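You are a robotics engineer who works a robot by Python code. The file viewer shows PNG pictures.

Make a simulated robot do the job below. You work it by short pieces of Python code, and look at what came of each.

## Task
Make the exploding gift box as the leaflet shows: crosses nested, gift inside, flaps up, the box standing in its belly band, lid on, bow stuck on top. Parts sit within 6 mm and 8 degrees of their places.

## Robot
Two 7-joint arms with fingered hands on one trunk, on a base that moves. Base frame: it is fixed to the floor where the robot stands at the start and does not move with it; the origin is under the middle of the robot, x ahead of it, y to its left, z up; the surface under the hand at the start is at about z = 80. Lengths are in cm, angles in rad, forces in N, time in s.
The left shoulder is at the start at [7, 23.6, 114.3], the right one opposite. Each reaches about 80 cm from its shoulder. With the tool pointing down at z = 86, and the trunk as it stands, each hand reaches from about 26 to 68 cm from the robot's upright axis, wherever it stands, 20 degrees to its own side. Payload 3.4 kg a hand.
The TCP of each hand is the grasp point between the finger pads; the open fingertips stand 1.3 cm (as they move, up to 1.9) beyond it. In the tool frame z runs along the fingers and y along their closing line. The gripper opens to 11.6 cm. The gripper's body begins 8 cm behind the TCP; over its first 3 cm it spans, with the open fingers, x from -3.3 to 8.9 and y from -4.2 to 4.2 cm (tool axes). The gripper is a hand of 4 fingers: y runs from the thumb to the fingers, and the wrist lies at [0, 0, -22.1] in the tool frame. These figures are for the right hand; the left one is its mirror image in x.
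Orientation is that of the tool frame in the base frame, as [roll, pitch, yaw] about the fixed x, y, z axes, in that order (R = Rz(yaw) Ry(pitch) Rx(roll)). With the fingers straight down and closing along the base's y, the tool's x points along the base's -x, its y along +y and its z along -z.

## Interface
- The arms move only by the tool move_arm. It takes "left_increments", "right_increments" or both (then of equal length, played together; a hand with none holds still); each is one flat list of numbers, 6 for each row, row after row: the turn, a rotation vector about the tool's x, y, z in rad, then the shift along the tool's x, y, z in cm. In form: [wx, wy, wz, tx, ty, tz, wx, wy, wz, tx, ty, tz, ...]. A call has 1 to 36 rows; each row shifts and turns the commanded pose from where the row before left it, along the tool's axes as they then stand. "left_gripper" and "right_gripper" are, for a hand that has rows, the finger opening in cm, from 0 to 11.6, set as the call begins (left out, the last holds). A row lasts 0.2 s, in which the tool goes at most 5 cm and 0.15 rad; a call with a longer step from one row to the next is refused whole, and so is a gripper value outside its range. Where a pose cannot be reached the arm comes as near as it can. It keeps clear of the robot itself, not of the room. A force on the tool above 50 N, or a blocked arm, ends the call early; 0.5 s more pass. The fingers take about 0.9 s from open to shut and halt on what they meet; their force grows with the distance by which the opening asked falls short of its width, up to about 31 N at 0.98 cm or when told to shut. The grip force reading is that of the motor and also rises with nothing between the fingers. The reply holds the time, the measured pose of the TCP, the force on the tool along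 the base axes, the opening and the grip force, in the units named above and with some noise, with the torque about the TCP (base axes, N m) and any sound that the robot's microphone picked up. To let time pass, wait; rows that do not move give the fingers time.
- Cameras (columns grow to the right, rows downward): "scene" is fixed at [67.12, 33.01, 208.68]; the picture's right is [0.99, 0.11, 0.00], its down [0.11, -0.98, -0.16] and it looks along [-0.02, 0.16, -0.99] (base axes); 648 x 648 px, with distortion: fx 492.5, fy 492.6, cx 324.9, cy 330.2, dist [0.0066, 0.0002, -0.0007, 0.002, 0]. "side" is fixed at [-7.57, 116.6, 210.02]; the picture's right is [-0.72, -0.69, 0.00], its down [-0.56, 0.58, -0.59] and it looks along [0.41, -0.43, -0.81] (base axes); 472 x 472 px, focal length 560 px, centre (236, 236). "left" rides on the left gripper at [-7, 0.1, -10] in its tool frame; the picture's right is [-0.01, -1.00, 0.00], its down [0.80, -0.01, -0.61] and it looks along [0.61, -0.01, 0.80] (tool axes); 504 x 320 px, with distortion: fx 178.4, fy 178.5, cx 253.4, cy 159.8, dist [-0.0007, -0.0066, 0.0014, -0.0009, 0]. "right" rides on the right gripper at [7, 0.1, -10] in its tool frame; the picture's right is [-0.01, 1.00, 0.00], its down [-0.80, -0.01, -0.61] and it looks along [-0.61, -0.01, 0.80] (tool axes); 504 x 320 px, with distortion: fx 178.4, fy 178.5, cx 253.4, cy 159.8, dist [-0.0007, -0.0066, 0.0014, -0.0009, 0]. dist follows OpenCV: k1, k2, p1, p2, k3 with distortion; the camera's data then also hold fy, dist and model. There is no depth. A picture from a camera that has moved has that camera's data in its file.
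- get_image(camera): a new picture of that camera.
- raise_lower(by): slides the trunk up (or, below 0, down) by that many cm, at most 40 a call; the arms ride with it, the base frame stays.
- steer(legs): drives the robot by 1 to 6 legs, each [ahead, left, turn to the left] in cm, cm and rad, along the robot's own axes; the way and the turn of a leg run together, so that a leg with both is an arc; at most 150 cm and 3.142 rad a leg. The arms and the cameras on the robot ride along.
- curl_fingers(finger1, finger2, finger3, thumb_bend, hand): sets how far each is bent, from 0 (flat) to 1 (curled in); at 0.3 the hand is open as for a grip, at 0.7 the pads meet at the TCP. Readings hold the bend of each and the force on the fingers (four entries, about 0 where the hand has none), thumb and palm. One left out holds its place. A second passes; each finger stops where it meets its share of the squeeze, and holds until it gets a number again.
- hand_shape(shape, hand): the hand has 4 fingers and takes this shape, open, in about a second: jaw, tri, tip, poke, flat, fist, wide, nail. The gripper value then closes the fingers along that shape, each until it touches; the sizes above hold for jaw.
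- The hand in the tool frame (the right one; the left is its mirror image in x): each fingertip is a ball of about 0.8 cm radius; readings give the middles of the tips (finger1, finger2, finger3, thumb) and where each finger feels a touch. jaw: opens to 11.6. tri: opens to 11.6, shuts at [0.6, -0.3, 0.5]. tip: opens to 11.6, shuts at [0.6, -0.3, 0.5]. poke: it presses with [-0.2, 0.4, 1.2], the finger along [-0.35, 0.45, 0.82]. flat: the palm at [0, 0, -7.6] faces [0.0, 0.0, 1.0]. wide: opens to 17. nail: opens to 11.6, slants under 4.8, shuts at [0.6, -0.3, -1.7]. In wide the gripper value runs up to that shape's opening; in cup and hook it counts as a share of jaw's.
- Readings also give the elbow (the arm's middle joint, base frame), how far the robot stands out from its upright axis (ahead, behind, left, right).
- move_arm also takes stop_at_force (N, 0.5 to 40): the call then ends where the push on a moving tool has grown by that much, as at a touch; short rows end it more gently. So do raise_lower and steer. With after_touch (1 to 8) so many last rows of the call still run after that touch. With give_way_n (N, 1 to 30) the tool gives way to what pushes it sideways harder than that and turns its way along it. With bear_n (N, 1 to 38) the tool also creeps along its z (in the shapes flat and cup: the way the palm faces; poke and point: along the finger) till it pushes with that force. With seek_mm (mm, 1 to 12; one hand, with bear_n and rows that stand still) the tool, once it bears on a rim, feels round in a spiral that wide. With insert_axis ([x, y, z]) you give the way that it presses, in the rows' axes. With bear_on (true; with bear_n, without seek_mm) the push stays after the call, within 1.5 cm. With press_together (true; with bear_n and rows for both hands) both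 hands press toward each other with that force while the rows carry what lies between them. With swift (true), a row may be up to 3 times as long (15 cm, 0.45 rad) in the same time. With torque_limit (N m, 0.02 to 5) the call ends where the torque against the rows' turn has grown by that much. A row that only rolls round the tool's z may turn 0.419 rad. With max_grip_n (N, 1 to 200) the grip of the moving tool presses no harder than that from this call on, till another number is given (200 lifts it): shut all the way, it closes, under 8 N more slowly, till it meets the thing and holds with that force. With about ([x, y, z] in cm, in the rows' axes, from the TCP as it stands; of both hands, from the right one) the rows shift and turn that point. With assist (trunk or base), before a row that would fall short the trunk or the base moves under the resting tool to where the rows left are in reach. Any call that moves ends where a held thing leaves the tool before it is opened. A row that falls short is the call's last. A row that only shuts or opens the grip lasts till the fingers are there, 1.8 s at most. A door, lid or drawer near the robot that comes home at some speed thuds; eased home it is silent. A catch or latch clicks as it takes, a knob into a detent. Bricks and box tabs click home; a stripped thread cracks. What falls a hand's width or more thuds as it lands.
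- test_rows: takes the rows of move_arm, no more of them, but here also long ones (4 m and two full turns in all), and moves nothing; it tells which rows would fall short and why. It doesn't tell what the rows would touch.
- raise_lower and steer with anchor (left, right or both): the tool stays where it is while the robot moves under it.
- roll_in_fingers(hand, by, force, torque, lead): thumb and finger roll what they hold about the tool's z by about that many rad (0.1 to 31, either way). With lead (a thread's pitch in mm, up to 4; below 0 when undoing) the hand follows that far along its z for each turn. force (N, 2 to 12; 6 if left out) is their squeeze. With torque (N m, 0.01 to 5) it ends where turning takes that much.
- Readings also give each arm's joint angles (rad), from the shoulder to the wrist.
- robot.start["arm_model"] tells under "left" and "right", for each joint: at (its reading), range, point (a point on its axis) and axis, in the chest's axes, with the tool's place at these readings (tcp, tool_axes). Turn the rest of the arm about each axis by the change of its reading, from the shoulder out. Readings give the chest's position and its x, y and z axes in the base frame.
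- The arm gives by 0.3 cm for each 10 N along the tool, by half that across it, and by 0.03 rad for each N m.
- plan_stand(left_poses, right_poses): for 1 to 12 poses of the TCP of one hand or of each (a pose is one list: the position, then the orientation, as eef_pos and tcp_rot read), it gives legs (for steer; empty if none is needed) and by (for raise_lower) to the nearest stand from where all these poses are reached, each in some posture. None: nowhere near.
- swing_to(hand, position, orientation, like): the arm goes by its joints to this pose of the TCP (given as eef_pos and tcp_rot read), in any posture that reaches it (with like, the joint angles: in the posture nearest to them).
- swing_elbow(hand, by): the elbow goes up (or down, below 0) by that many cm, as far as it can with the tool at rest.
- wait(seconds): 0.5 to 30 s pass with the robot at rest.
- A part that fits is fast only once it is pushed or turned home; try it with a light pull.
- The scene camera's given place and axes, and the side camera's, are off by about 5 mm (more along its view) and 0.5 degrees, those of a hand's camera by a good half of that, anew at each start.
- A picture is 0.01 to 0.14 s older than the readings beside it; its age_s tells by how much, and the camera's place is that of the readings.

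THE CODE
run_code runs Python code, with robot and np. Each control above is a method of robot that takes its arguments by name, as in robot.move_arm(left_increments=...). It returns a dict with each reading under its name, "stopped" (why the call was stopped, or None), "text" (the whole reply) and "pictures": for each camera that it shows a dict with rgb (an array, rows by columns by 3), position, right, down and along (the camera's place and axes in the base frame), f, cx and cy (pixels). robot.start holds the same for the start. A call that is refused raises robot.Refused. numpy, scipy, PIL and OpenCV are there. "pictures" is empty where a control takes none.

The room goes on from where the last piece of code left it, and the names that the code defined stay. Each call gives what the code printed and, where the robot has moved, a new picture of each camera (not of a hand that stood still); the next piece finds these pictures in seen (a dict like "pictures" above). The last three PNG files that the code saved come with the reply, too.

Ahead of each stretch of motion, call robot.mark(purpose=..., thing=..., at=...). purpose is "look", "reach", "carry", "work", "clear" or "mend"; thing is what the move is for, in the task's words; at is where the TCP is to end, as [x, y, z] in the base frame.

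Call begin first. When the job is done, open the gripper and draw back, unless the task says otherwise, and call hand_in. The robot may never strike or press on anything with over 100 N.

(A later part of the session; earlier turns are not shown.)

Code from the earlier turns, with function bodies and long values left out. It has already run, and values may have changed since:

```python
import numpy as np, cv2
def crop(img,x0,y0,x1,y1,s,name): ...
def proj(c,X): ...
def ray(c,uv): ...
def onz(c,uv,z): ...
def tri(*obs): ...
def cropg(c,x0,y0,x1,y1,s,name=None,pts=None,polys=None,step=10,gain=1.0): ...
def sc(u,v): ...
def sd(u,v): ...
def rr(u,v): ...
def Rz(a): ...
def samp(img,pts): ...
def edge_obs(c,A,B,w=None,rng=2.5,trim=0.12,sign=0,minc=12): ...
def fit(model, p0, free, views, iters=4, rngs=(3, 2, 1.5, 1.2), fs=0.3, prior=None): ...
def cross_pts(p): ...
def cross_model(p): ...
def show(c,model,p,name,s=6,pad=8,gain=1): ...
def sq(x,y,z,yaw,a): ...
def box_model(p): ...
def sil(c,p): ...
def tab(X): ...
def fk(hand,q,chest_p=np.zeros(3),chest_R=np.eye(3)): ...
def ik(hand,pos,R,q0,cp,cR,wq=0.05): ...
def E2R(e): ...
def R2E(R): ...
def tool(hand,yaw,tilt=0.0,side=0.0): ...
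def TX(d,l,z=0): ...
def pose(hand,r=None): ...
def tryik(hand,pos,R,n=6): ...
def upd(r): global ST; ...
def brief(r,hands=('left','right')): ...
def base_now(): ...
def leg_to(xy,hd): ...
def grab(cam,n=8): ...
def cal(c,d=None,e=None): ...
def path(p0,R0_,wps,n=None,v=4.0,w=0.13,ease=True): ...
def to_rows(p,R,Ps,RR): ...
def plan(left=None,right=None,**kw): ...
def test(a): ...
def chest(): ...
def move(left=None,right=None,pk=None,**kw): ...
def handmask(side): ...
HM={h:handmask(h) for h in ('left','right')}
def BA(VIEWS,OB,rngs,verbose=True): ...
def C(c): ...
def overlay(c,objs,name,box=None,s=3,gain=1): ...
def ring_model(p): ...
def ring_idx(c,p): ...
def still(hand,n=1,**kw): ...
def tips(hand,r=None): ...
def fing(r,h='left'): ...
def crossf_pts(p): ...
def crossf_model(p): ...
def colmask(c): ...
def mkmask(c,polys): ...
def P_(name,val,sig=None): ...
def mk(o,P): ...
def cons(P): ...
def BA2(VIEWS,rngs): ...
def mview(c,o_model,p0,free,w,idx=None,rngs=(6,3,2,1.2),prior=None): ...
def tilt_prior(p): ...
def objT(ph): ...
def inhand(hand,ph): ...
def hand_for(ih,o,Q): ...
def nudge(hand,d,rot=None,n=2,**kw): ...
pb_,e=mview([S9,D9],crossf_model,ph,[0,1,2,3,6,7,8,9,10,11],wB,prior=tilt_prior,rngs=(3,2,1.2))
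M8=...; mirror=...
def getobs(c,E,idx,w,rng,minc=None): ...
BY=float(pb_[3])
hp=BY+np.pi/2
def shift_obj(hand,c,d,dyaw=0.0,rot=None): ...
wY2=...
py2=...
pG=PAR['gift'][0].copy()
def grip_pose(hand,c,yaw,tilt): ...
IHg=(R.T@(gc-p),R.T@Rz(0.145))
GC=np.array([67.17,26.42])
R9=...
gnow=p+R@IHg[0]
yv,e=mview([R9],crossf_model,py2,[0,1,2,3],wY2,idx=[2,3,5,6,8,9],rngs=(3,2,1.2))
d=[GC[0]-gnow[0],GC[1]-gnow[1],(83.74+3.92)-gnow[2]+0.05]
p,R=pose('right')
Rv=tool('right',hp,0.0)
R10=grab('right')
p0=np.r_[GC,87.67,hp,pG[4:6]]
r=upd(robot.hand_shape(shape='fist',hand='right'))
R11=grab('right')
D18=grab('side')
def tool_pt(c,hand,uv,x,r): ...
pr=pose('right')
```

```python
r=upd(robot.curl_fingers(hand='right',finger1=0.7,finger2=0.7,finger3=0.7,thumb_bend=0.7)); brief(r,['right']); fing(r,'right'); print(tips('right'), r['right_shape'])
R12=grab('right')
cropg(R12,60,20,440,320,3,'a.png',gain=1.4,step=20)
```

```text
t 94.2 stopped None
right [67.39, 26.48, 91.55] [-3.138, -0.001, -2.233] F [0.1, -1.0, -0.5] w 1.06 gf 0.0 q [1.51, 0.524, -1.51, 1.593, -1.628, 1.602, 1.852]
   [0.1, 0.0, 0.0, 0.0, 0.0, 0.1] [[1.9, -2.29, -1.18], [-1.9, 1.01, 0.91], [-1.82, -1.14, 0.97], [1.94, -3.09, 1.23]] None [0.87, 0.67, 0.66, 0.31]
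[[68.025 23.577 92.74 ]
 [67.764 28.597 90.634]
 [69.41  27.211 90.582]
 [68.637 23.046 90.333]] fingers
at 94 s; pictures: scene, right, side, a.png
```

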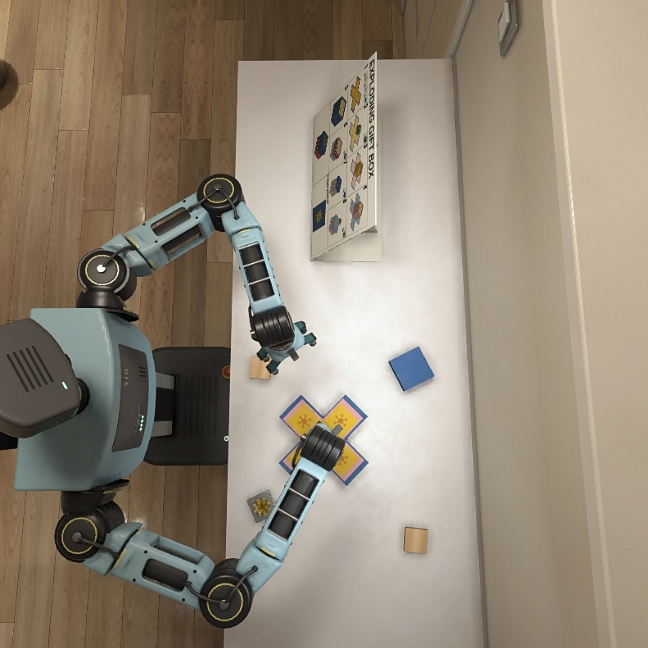

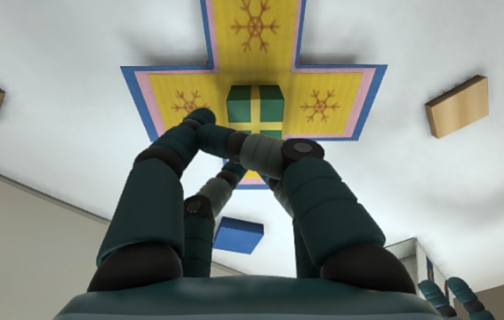

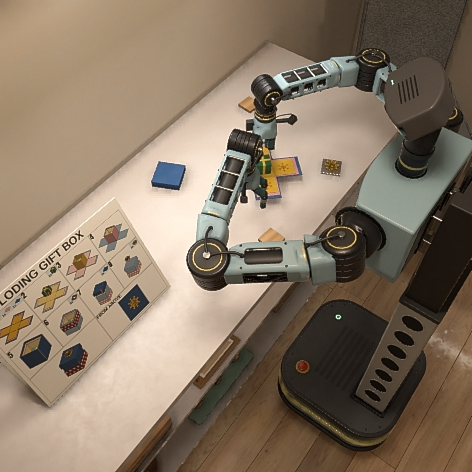

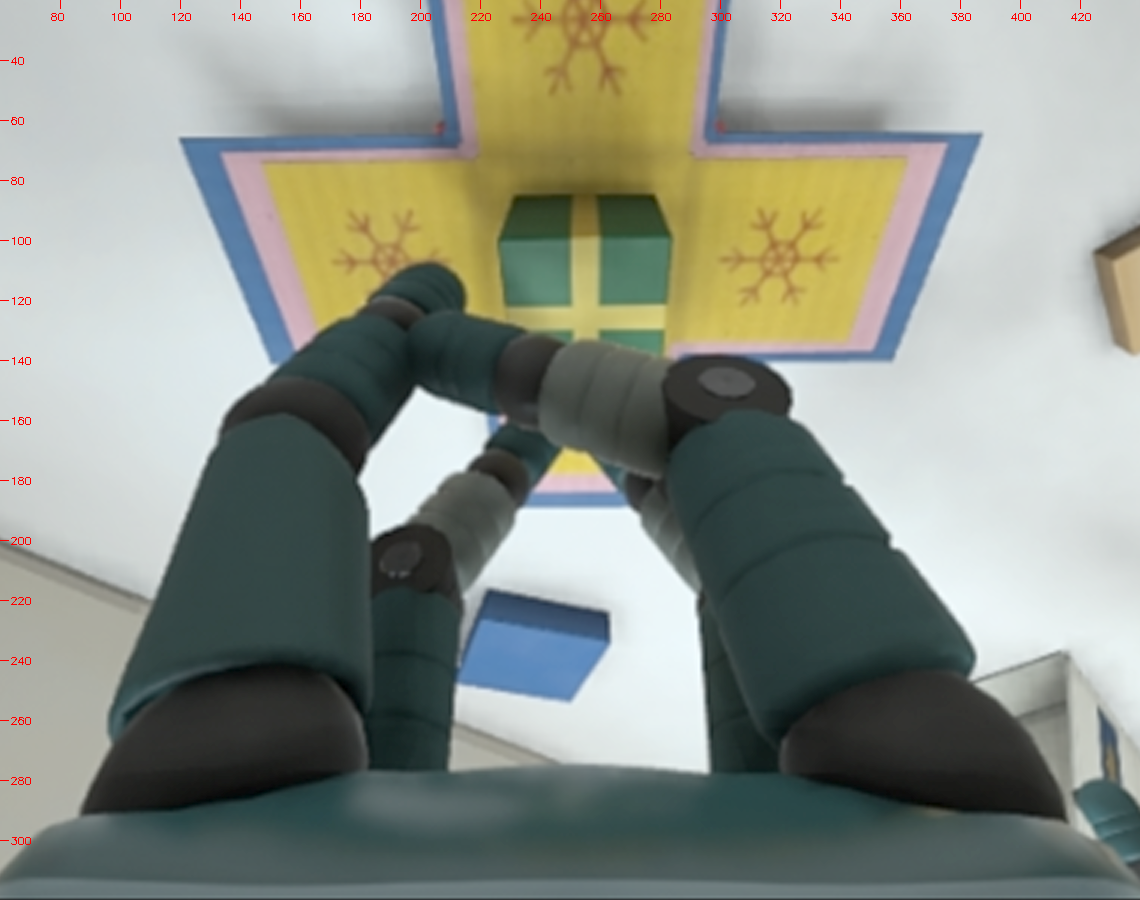

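```python
robot.mark(purpose='mend',thing='flaps',at=[67.2,26.45,89.6])
r=upd(robot.hand_shape(shape='jaw',hand='right')); fing(r,'right')
R13=grab('right'); R13['mask']=HM['right']
p0=np.r_[GC,87.67,hp,pG[4:6]]
pg,e=mview([R13],box_model,p0,[0,1,3],(1,0.3,0),idx=lambda c,p:sil(c,p)[0],rngs=(2,1.5)); print(pg,e)
yv,e=mview([R13],crossf_model,py2,[0,1,2,3],wY2,rngs=(3,2,1.2)); print(yv,e)
bv,e=mview([R13],crossf_model,np.r_[pb_[:6],np.zeros(4)],[0,1,2,3],(1,1,0),rngs=(1.5,1.2)); print(bv,e)
robot.mark(purpose='work',thing='flaps',at=[67.2,26.4,85.8])
r=move(None,[([pg[0],pg[1],89.7],Rv)],pk=dict(n=5),right_gripper=0.3,max_grip_n=200); fing(r,'right'); print(tips('right'),tips('right').mean(0))
R14=grab('right'); overlay(R14,[(box_model,pg)],'a.png',(60,20,440,320),3,gain=1.4)
```

```text
[0.0, 0.0, 0.0, 0.0, 0.0, 0.1] [[1.92, 6.25, 0.59], [-1.93, 6.46, 0.45], [-1.94, -6.37, 0.59], [1.98, -6.52, 0.47]] None [0.33, 0.31, 0.31, 0.3]
[66.913 26.508 87.67   0.91   2.153  3.922] (129, 0.243)
[66.865 26.451 83.832 -0.664  3.09   9.595  0.     0.     0.     0.     0.     0.   ] (294, 0.059)
[67.022 26.43  83.747 -0.662  3.853 11.755  0.     0.     0.     0.   ] (266, 0.186)
t 96.7 stopped None
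right [66.96, 26.51, 89.64] [-3.137, -0.001, -2.24] F [-0.2, -0.7, 0.8] w 7.76 gf 0.2 q [1.482, 0.525, -1.527, 1.606, -1.653, 1.571, 1.869]
   [0.0, 0.1, 0.1, 0.1, 0.0, 0.1] [[1.96, 4.74, 0.54], [-1.94, 4.79, 0.47], [-1.88, -4.49, 0.54], [1.93, -4.59, 0.51]] None [0.43, 0.43, 0.45, 0.43]
[[62.028 27.911 89.08 ]
 [64.408 31.001 89.146]
 [71.649 25.197 89.119]
 [69.364 22.147 89.153]] [66.862 26.564 89.125]
at 97 s; pictures: scene, right, side, a.png
```

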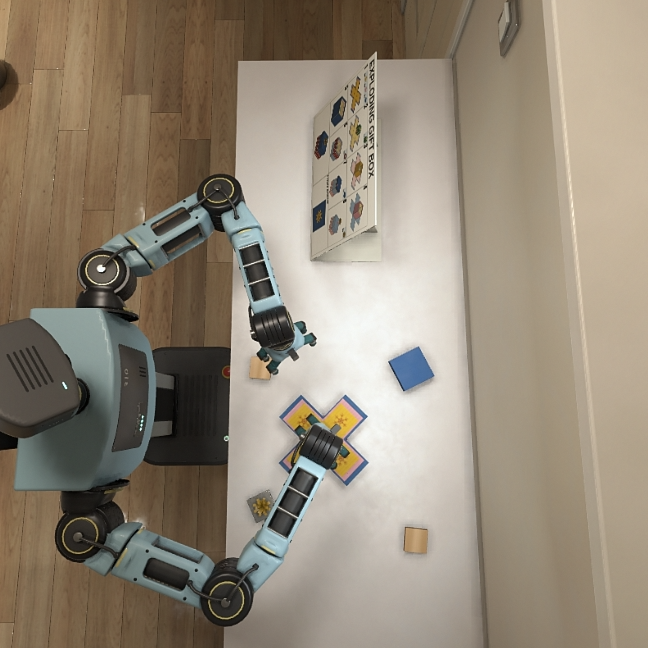

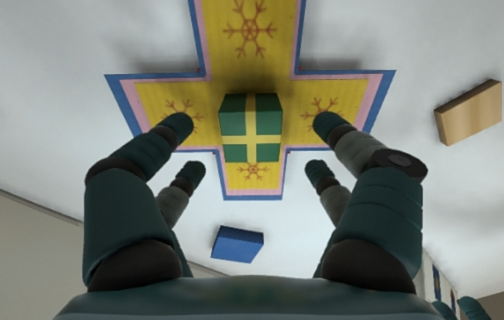

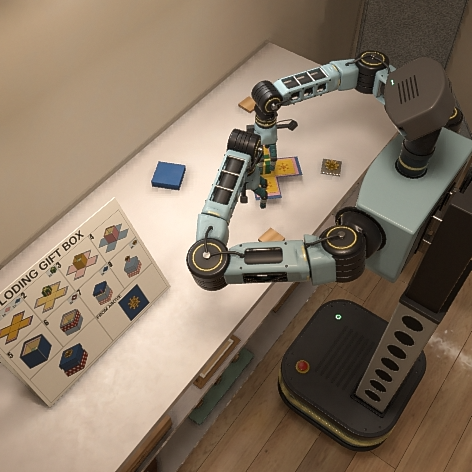

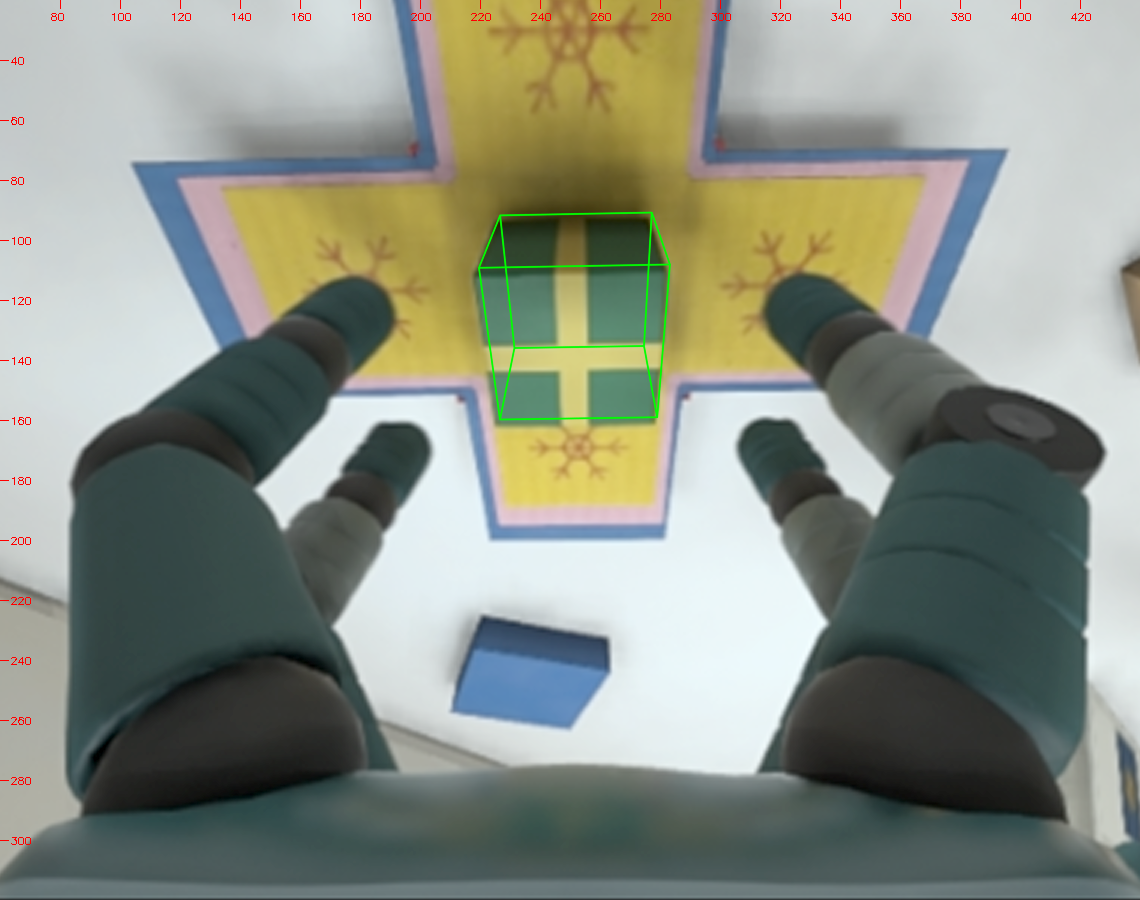

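```python
mkmask(R14,mirror(M8)); R14['mask']|=HM['right']
pg,e=mview([R14],box_model,pg,[0,1,3],(1,0.3,0),idx=lambda c,p:sil(c,p)[0],rngs=(3,2,1.5)); print(pg,e)
yv,e=mview([R14],crossf_model,py2,[0,1,2,3],wY2,rngs=(3,2,1.2)); print(yv,e)
S19=grab('scene'); mkmask(S19,[[[295,415],[320,410],[352,440],[350,470],[300,520],[270,500]]])
print(mview([S19],crossf_model,py2,[0,1,3],wY2,rngs=(2,1.2)))
print(mview([S19],crossf_model,pb_,[0,1,3],(1,1,0),idx=[1,4,7,10],rngs=(1.2,1)))
p,R=pose('right'); print('gift in tool',R.T@(pg[:3]-p))
r=still('right',1,right_gripper=0.3); fing(r,'right'); print(tips('right').mean(0))
```

```text
[67.045 26.567 87.67   0.908  2.153  3.922] (134, 0.766)
[67.008 26.472 83.9   -0.665  3.09   9.595  0.     0.     0.     0.     0.     0.   ] (241, 0.09)
(array([67.06 , 26.411, 83.75 , -0.665,  3.09 ,  9.595,  0.   ,  0.   ,  0.   ,  0.   ,  0.   ,  0.   ]), (89, 0.098))
(array([67.267, 26.489, 83.656, -0.663,  3.853, 11.755,  0.026, -0.009, -0.002,  0.007,  0.005, -0.003]), (64, 0.093))
gift in tool [-0.099 -0.022  1.97 ]
t 99.3 stopped None
right [66.95, 26.51, 89.64] [-3.137, -0.001, -2.24] F [0.1, 0.6, 0.7] w 0.24 gf 0.0 q [1.482, 0.525, -1.527, 1.606, -1.653, 1.571, 1.869]
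   [0.0, 0.0, 0.1, 0.0, 0.0, 0.0] [[1.9, 0.97, 0.55], [-1.89, 1.1, 0.65], [-1.86, -0.94, 0.5], [1.88, -1.13, 0.46]] None [0.68, 0.68, 0.69, 0.7]
[66.947 26.502 89.1  ]
at 99 s; pictures: scene, right, side
```

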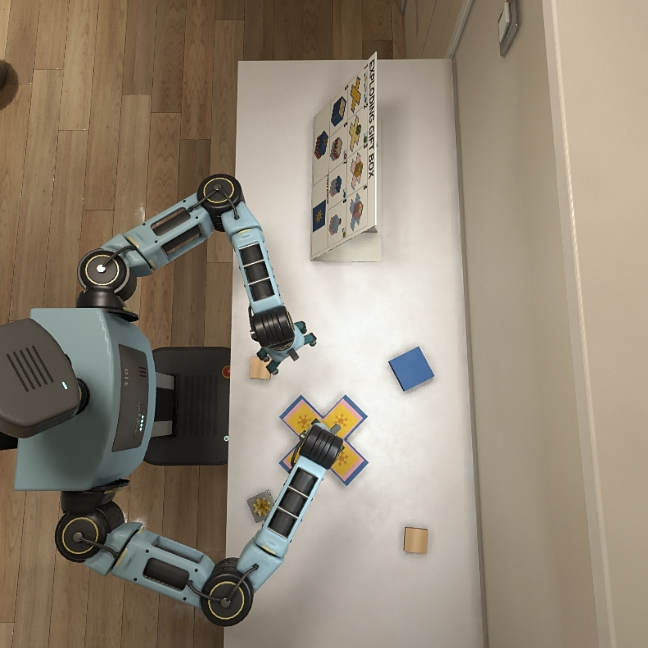

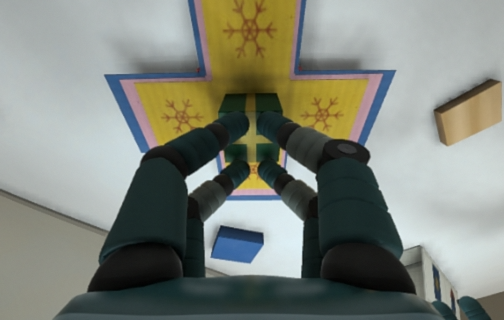

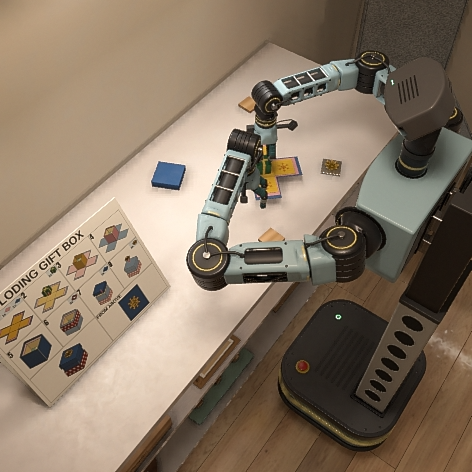

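```python
def press(hand,dz,n,F,dxy=(0,0)):
    r=nudge(hand,[dxy[0],dxy[1],-dz],n=n,stop_at_force=F); fing(r,hand); print('   torque',r[hand+'_torque'], [l for l in r['text'].split('\n') if 'sound' in l or 'hear' in l]); return r
r=press('right',1.1,8,10.0,(0.05,0.03))
R15=grab('right',3); L22=grab('left',3); S20=grab('scene',3)
cropg(R15,80,20,420,240,3.5,'a.png',gain=1.3,step=20); cropg(L22,160,120,300,240,8,'b.png',gain=1.3); cropg(S20,265,380,385,500,8,'c.png')
```

```text
t 101.4 stopped stopped in row 8 (right hand): the force on the tool changed by as much as was asked; the commanded pose now lies on the row's line, as far along as the tool got
right [66.95, 26.71, 89.15] [-3.137, -0.001, -2.24] F [0.1, 0.2, 2.2] w 0.24 gf 0.0 q [1.475, 0.524, -1.531, 1.604, -1.66, 1.566, 1.871]
   [0.3, 0.1, 0.4, 0.1, 1.1, 0.0] [[1.9, 0.97, 0.55], [-1.92, 0.87, 0.4], [-1.86, -0.94, 0.5], [1.94, -0.89, 0.55]] [[1.71, 1.11, 1.37], None, [-1.92, -0.94, 1.34], [1.82, -1.09, 1.44]] [0.69, 0.69, 0.69, 0.7]
   torque [-0.01, -0.01, 0.03] []
at 101 s; pictures: scene, right, side, a.png, b.png, c.png
```

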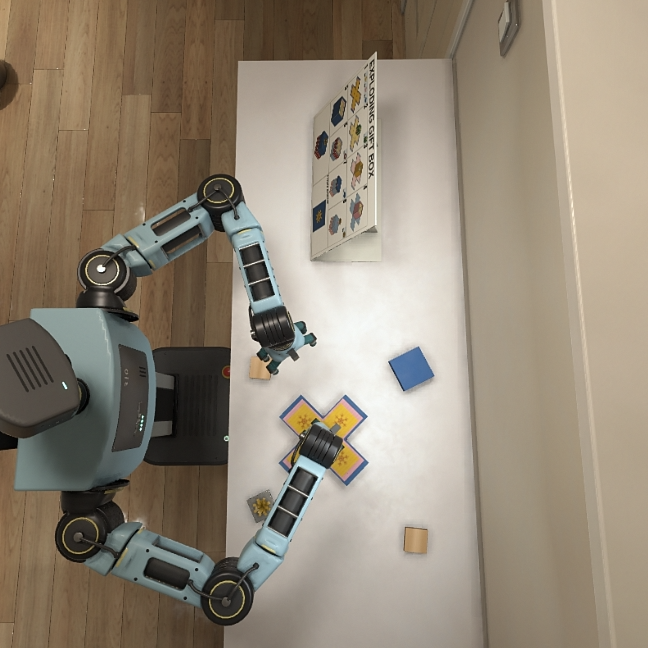

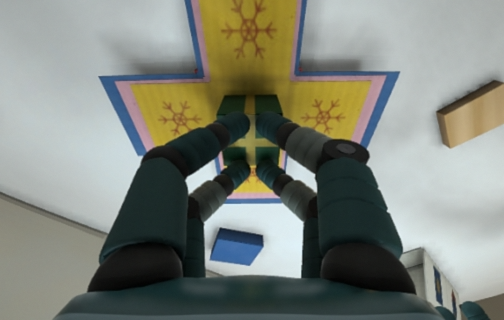

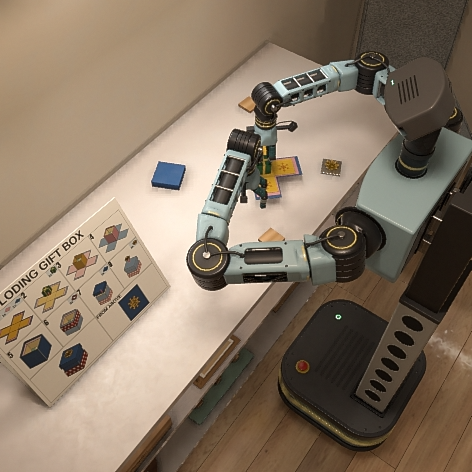

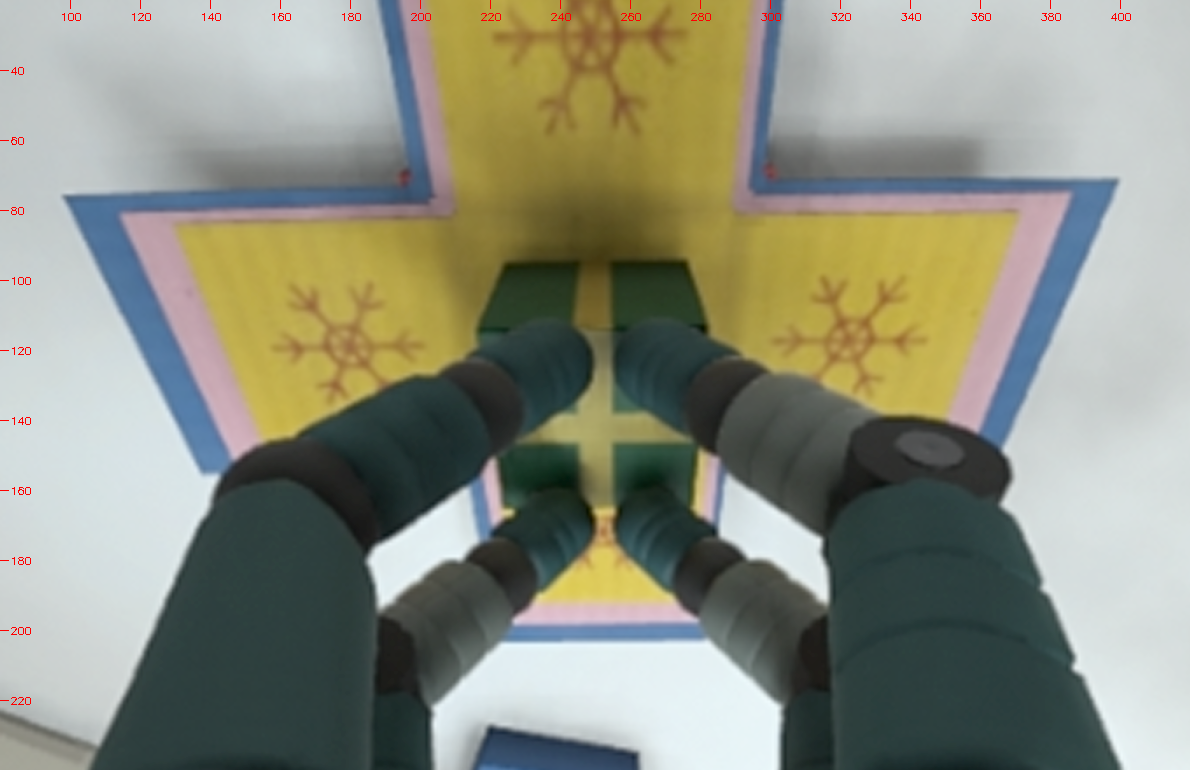

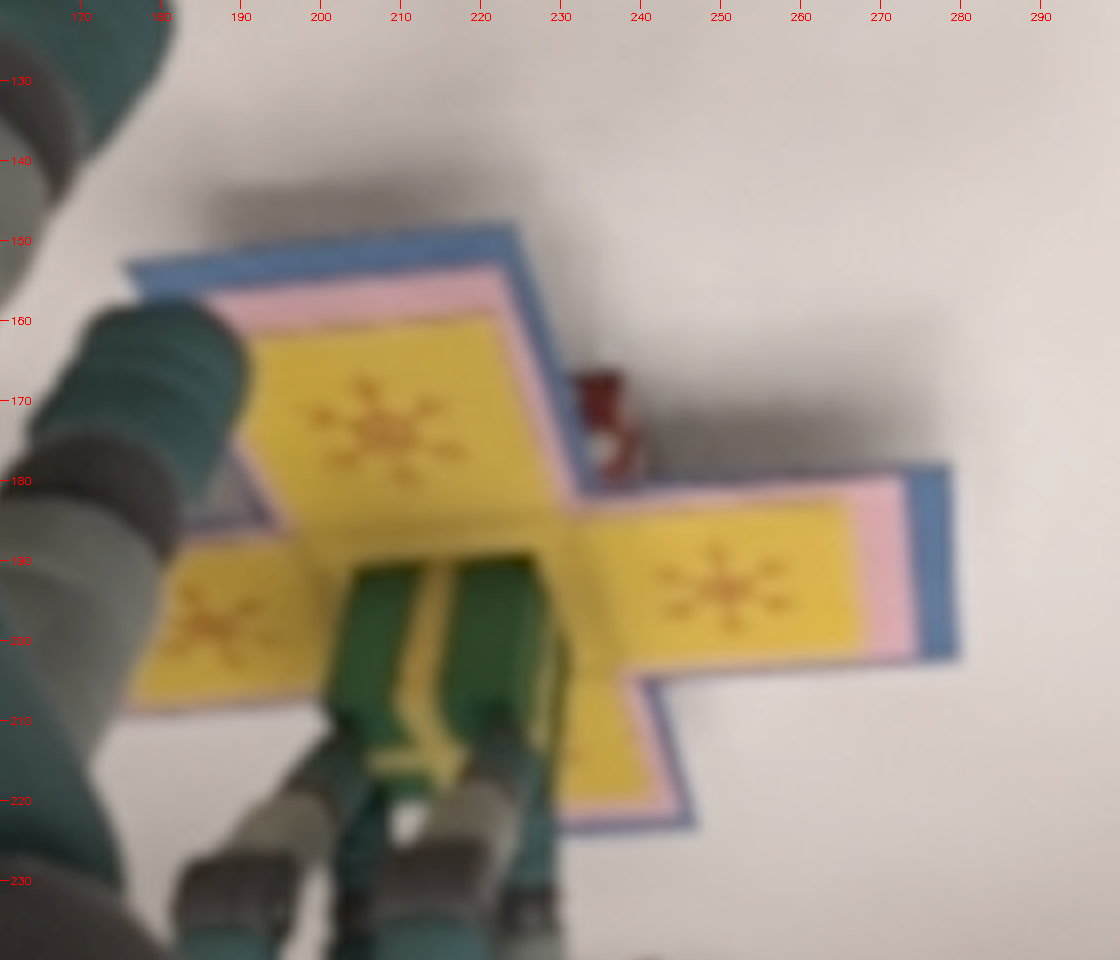

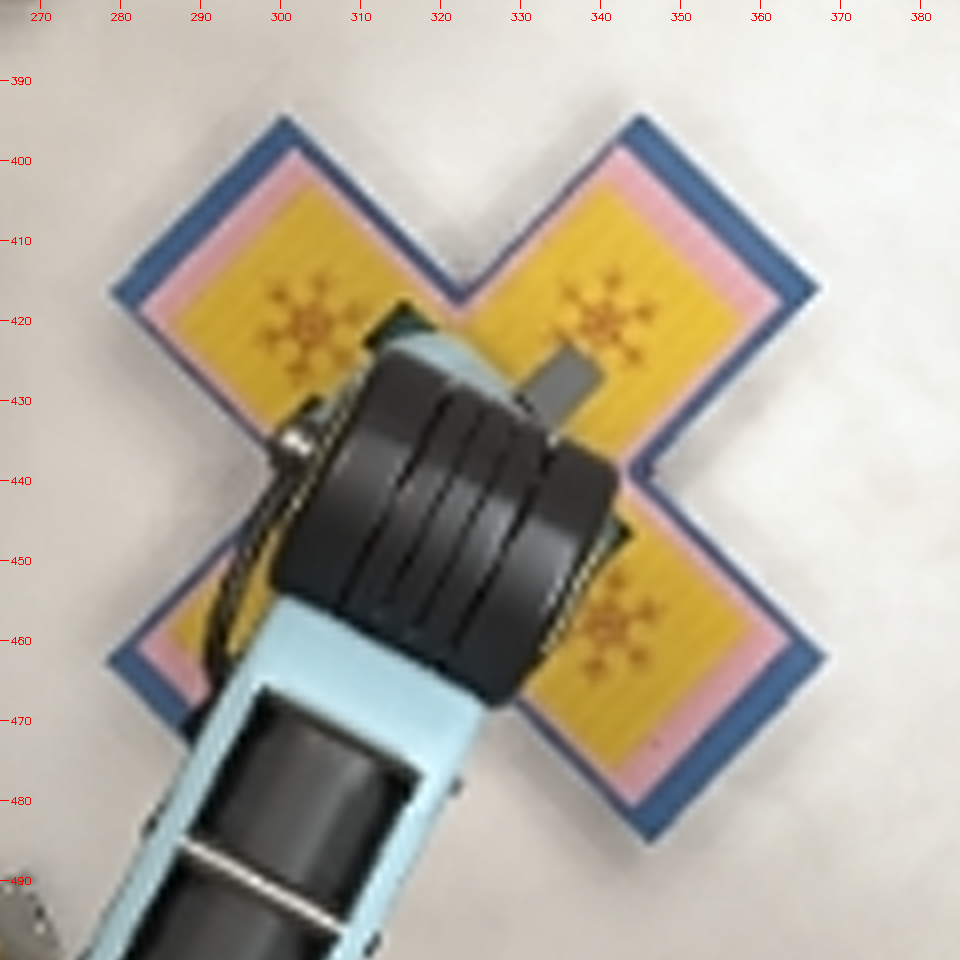

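```python
def flaps(cams,p0,w=(1,1,0),rngs=(4,2,1.2)):
    return mview(cams,crossf_model,p0,[6,7,8,9],w,rngs=rngs)
r=nudge('right',[0,0,-0.55],n=4); fing(r,'right'); print(r['right_torque'])
R15=grab('right',3); L22=grab('left',3); S20=grab('scene',3)
cropg(R15,80,20,420,240,3.5,'a.png',gain=1.3,step=20); cropg(L22,160,120,300,240,8,'b.png',gain=1.3); cropg(S20,265,380,385,500,8,'c.png')
```

```text
t 102.8 stopped None
right [66.92, 26.75, 89.1] [-3.139, 0.0, -2.24] F [-1.5, 0.1, 14.0] w 0.41 gf 0.0 q [1.471, 0.522, -1.532, 1.597, -1.662, 1.562, 1.864]
   [4.0, 5.5, 0.1, 0.0, 3.5, 0.0] [[1.97, 0.9, 0.43], [-1.92, 0.87, 0.4], [-1.9, -0.91, 0.36], [1.92, -1.08, 0.39]] [[1.93, 0.98, 1.42], [-1.77, 1.03, 1.45], None, [1.77, -1.01, 1.38]] [0.69, 0.69, 0.69, 0.69]
[0.01, 0.13, 0.02]
at 103 s; pictures: scene, side, a.png, b.png, c.png
```

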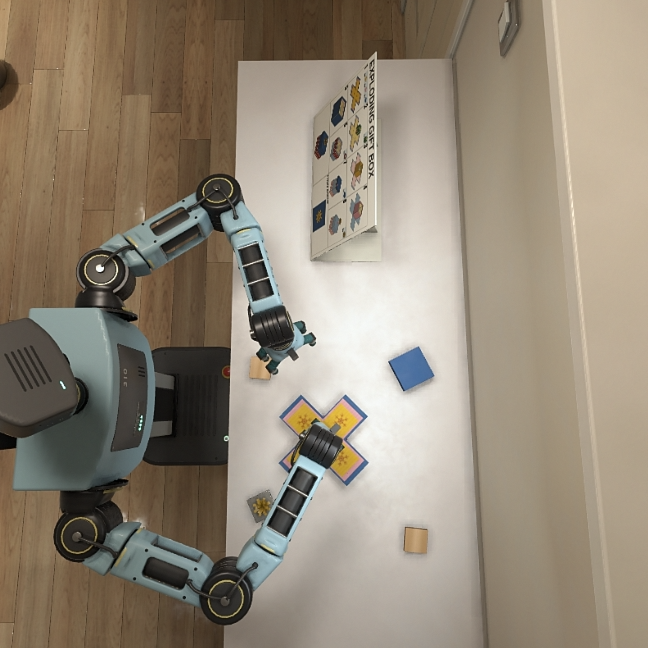

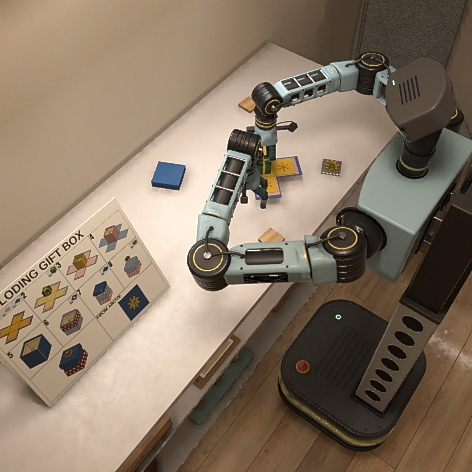

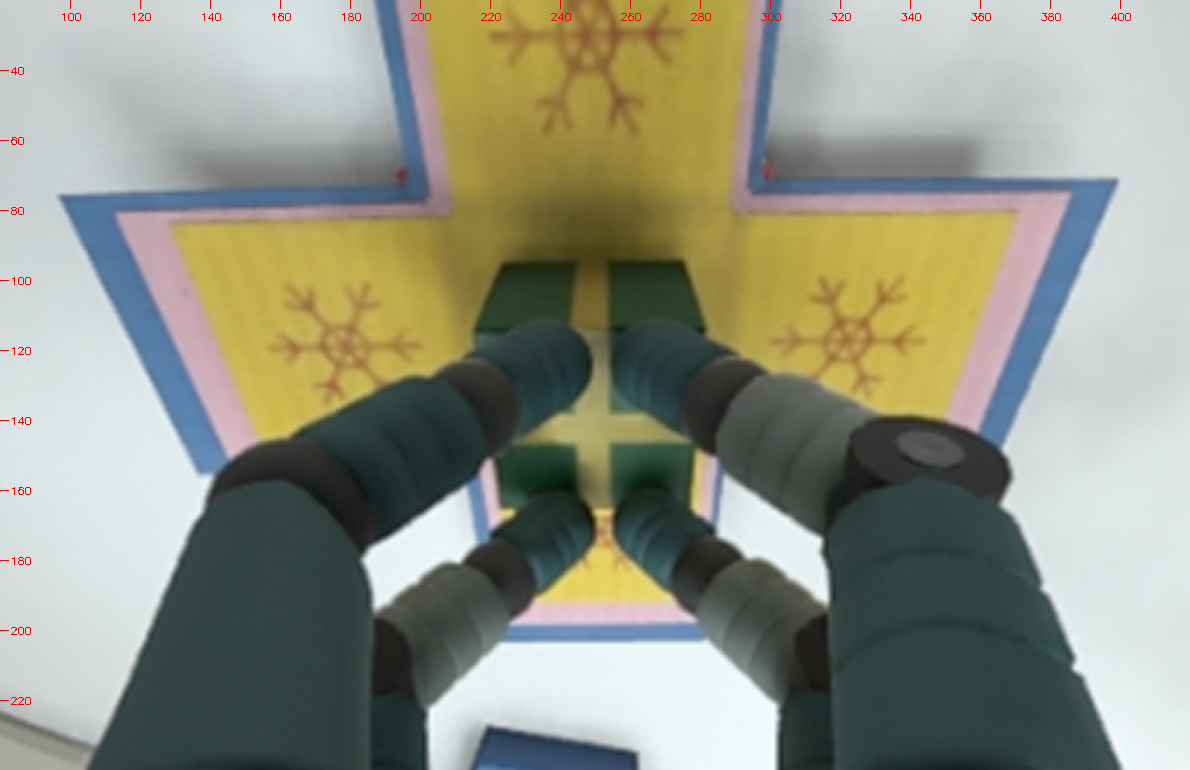

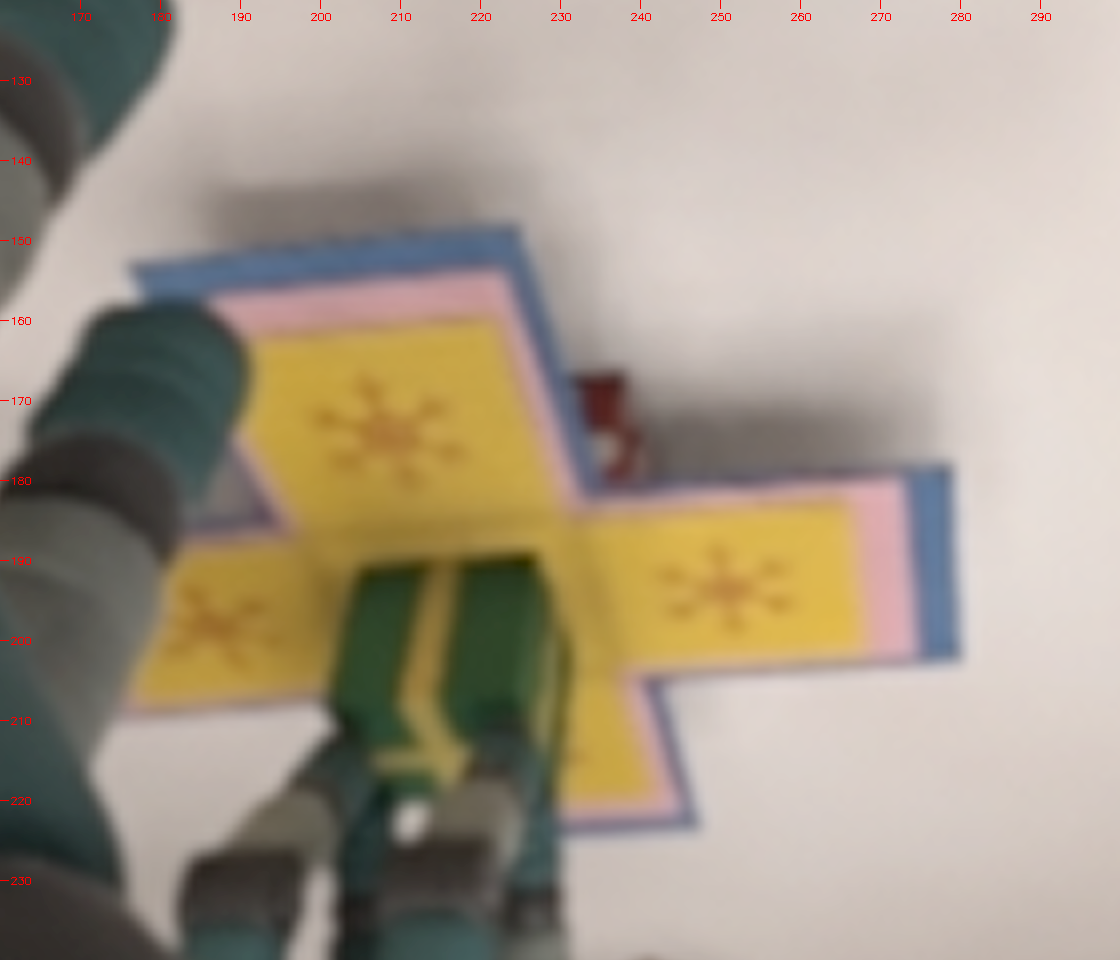

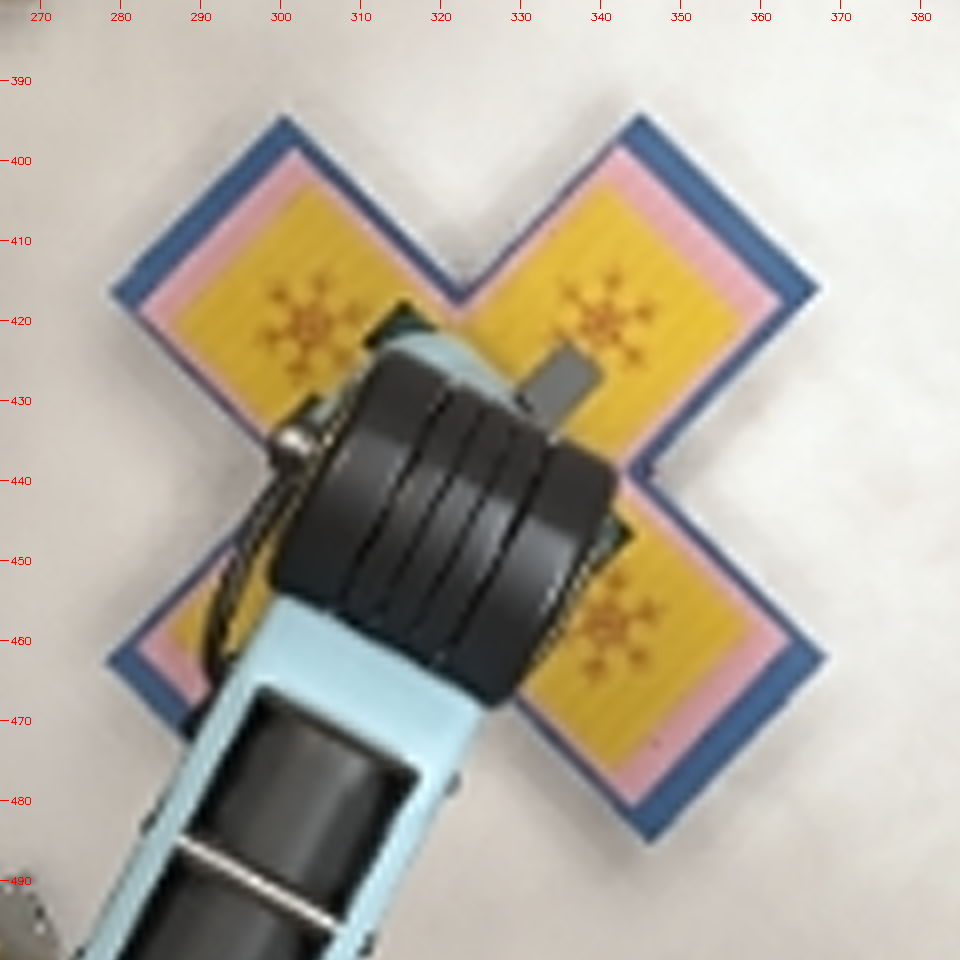

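```python
BC=np.array([67.26,26.47]); ZH=83.56; HB=3.92; FL=7.84
def seg_pts(A,B,n=14): return np.array(A)+np.linspace(0,1,n)[:,None]*(np.array(B)-np.array(A))
def hand_spheres(hand,p,R,u_low=5.7,up_tip=(11.0,-3.0),up_kn=(7.2,-6.0),lower_only=False):
    sx=-1 if hand=='left' else 1; S=[]
    for s in (1,-1):
        x=1.9*sx
        S+=[np.r_[q,0.87] for q in seg_pts([x,s*u_low,0.5],[x,s*5.7,-4.45])]+[np.r_[x,s*5.7,-4.45,1.15]]
        S+=[np.r_[q,1.1] for q in seg_pts([x,s*5.7,-4.45],[x,s*2.9,-8.5],6)]
        if lower_only: continue
        S+=[np.r_[q,0.9] for q in seg_pts([-x,s*up_tip[0],up_tip[1]],[-x,s*up_kn[0],up_kn[1]],6)]
        S+=[np.r_[q,1.1] for q in seg_pts([-x,s*up_kn[0],up_kn[1]],[-x,s*2.9,-8.5],6)]
    if not lower_only:
        for z in (-10.8,-14): S+=[np.r_[0,y,z,3.3] for y in (-1.2,0,1.2)]
        S+=[np.r_[7.9*sx,0,-11.1,1.8],np.r_[-5.3*sx,0,-12,1.8],np.r_[0,0,-22,6.0]]
    S=np.array(S); return np.c_[p+S[:,:3]@R.T,S[:,3]]
def flap_dist(S,ang,th):
    Q=(S[:,:3]-[*BC,ZH])@Rz(ang); a=Q[:,0]-HB; z=Q[:,2]
    al=a*np.cos(th)+z*np.sin(th); nn=-a*np.sin(th)+z*np.cos(th)
    d=np.sqrt((al-np.clip(al,0,FL))**2+(Q[:,1]-np.clip(Q[:,1],-3.85,3.85))**2+nn**2)-S[:,3]-0.06
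    i=d.argmin(); return d[i],i,al[i],Q[i,1]
def sweep_pose(hand,phi,Rb,alpha,u0=5.7):
    hd=BY-np.pi/4 if hand=='left' else BY+3*np.pi/4
    a=HB+Rb*np.cos(phi); z=ZH+Rb*np.sin(phi); v=np.sqrt(2)*a-u0
    R=tool(hand,hd,alpha); m=np.r_[BC,z]-Rz(hd)@[v,0,0]
    return m-R@[(-1.9 if hand=='left' else 1.9),0,0.5],R
KEY=np.array([[-19,7.05,54],[-8,6.95,57],[5,6.85,61],[20,6.7,66],[35,6.5,70],[50,6.3,73],[62,6.2,75],[72,6.1,76],[78,6.1,76]],float)
pr_,Rr_=pose('right')
def right_spheres(p,R,hand='right'):
    sx=-1 if hand=='left' else 1; S=[]
    for s in (1,-1):
        for x in (1.9,-1.9):
            S+=[np.r_[q,0.9] for q in seg_pts([x,s*0.95,0.5],[x,s*3.9,-3.6],6)]+[np.r_[q,1.15] for q in seg_pts([x,s*3.9,-3.6],[x,s*2.9,-8.5],6)]
    for z in (-10.8,-14): S+=[np.r_[0,y,z,3.3] for y in (-1.2,0,1.2)]
    S+=[np.r_[7.9*sx,0,-11.1,1.8],np.r_[-5.3*sx,0,-12,1.8],np.r_[0,0,-22,6.0]]
    S=np.array(S); return np.c_[p+S[:,:3]@R.T,S[:,3]]
SR=right_spheres(pr_,Rr_)
th=0
for k in KEY:
    p,R=sweep_pose('left',np.radians(k[0]),k[1],np.radians(k[2])); S=hand_spheres('left',p,R)
    while flap_dist(S,BY+np.pi,th)[0]<0 and th<1.8: th+=0.003
    d,i,al,b=flap_dist(S,BY+np.pi,th)
    dd=(np.linalg.norm(S[:,None,:3]-SR[None,:,:3],axis=2)-S[:,None,3]-SR[None,:,3]).min()
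    print(k,'theta',round(np.degrees(th)),'gap',round(d,2),'sphere',i,'along',round(al,2),'b',round(b,2),'table',round((S[:,2]-S[:,3]).min()-80.09,2),'cam',round(S[-3,2]-1.8-80.09,2),'other hand',round(dd,2),'tcp',p.round(1))
hdL=BY-np.pi/4
P0,R0s=sweep_pose('left',np.radians(KEY[0,0]),KEY[0,1],np.radians(KEY[0,2])); back=Rz(hdL)@[-1,0,0]
pre=(P0+4.0*back+[0,0,0.6],R0s)
wl=[(P0+7*back+[0,0,4],R0s),pre+(2.5,)]
test(plan(wl))
test(plan(wl+[(P0,R0s)]+[sweep_pose('left',np.radians(k[0]),k[1],np.radians(k[2])) for k in KEY[1:]]))
```

```text
[-19.     7.05  54.  ] theta 1 gap 0.01 sphere 7 along 8.18 b -4.05 table 0.3 cam 1.34 other hand 7.96 tcp [66.2 35.  83.1]
[-8.    6.95 57.  ] theta 8 gap 0.01 sphere 6 along 8.2 b -4.1 table 1.63 cam 1.99 other hand 8.23 tcp [66.2 35.4 84.5]
[ 5.    6.85 61.  ] theta 17 gap 0.02 sphere 5 along 8.09 b -3.86 table 2.64 cam 2.64 other hand 8.2 tcp [66.2 35.4 86.1]
[20.   6.7 66. ] theta 29 gap 0.01 sphere 4 along 7.78 b -3.14 table 3.2 cam 3.2 other hand 7.0 tcp [66.2 34.8 87.8]
[35.   6.5 70. ] theta 43 gap 0.01 sphere 0 along 6.43 b -1.18 table 3.73 cam 3.73 other hand 5.32 tcp [66.4 33.6 89.2]
[50.   6.3 73. ] theta 59 gap 0.01 sphere 0 along 6.23 b 0.09 table 4.15 cam 4.15 other hand 3.87 tcp [66.6 31.9 90.3]
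[62.   6.2 75. ] theta 71 gap 0.0 sphere 0 along 6.13 b 1.23 table 4.35 cam 4.35 other hand 2.44 tcp [66.8 30.4 91. ]
[72.   6.1 76. ] theta 81 gap 0.0 sphere 0 along 6.03 b 2.26 table 4.46 cam 4.46 other hand 1.38 tcp [66.9 29.  91.3]
[78.   6.1 76. ] theta 87 gap 0.0 sphere 0 along 6.03 b 2.87 table 4.62 cam 4.62 other hand 0.95 tcp [67.1 28.1 91.5]
11 rows: every row is in reach
left fingertips at the last pose, as now bent (base frame): [[60.5, 38.8, 81.9], [60.7, 36.7, 85.0], [71.4, 37.9, 85.0], [71.1, 40.1, 81.9]]
16 rows: every row is in reach
left fingertips at the last pose, as now bent (base frame): [[61.9, 27.3, 89.5], [61.9, 26.5, 93.2], [72.6, 27.7, 93.2], [72.5, 28.6, 89.6]]
at 103 s; pictures: scene, side
```

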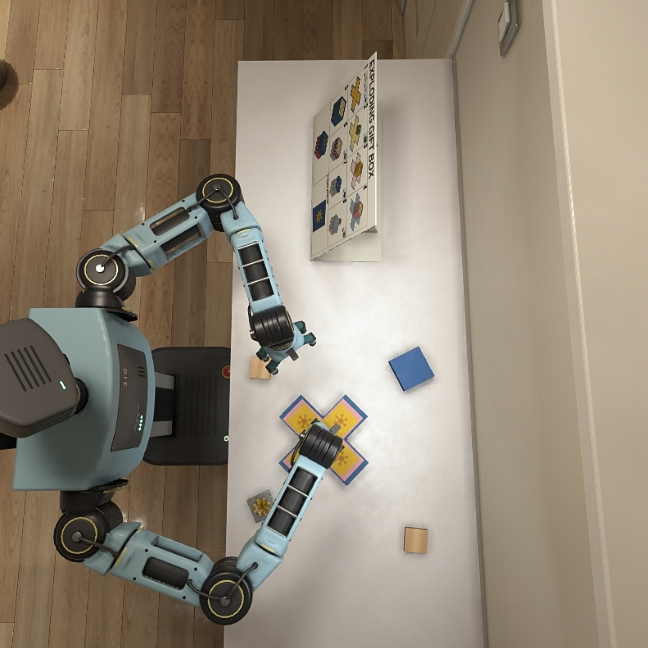

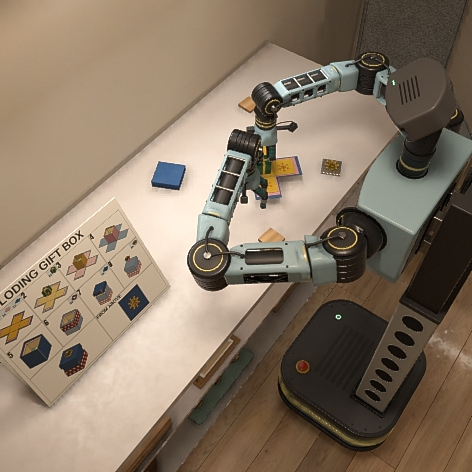

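```python
robot.mark(purpose='work',thing='flaps',at=[66.95,26.7,89.1])
r=still('right',3,bear_n=6,bear_on=True); print(r.get('right_mean force')); fing(r,'right')
robot.mark(purpose='reach',thing='flaps',at=[float(x) for x in P0])
r=upd(robot.curl_fingers(hand='left',finger1=0.36,finger2=0.05,finger3=0.05,thumb_bend=0.36)); fing(r); print(r['left_shape'])
L23=grab('left',3); cropg(L23,0,0,504,320,2.5,'a.png',gain=1.3,step=20)
```

```text
t 104.0 stopped None
right [66.92, 26.72, 89.14] [-3.138, 0.003, -2.24] F [-0.1, 1.2, 8.8] w 0.18 gf 0.0 q [1.471, 0.527, -1.531, 1.606, -1.662, 1.56, 1.869]
[-0.05, 0.22, 8.51]
   [2.4, 1.7, 1.3, 0.1, 2.2, 0.1] [[1.87, 0.97, 0.48], [-1.94, 0.92, 0.44], [-1.91, -0.82, 0.52], [1.89, -1.07, 0.48]] [[1.82, 1.1, 1.39], [-1.73, 0.98, 1.37], [-1.67, -0.98, 1.37], [1.8, -1.13, 1.37]] [0.69, 0.69, 0.69, 0.69]
   [0.0, 0.0, 0.0, 0.1, 0.1, 0.0] [[-1.86, 5.67, 0.57], [1.97, 6.75, 0.08], [1.93, -6.64, 0.08], [-1.89, -5.7, 0.46]] None [0.36, 0.29, 0.29, 0.36]
fingers
at 106 s; pictures: scene, left, side, a.png
```

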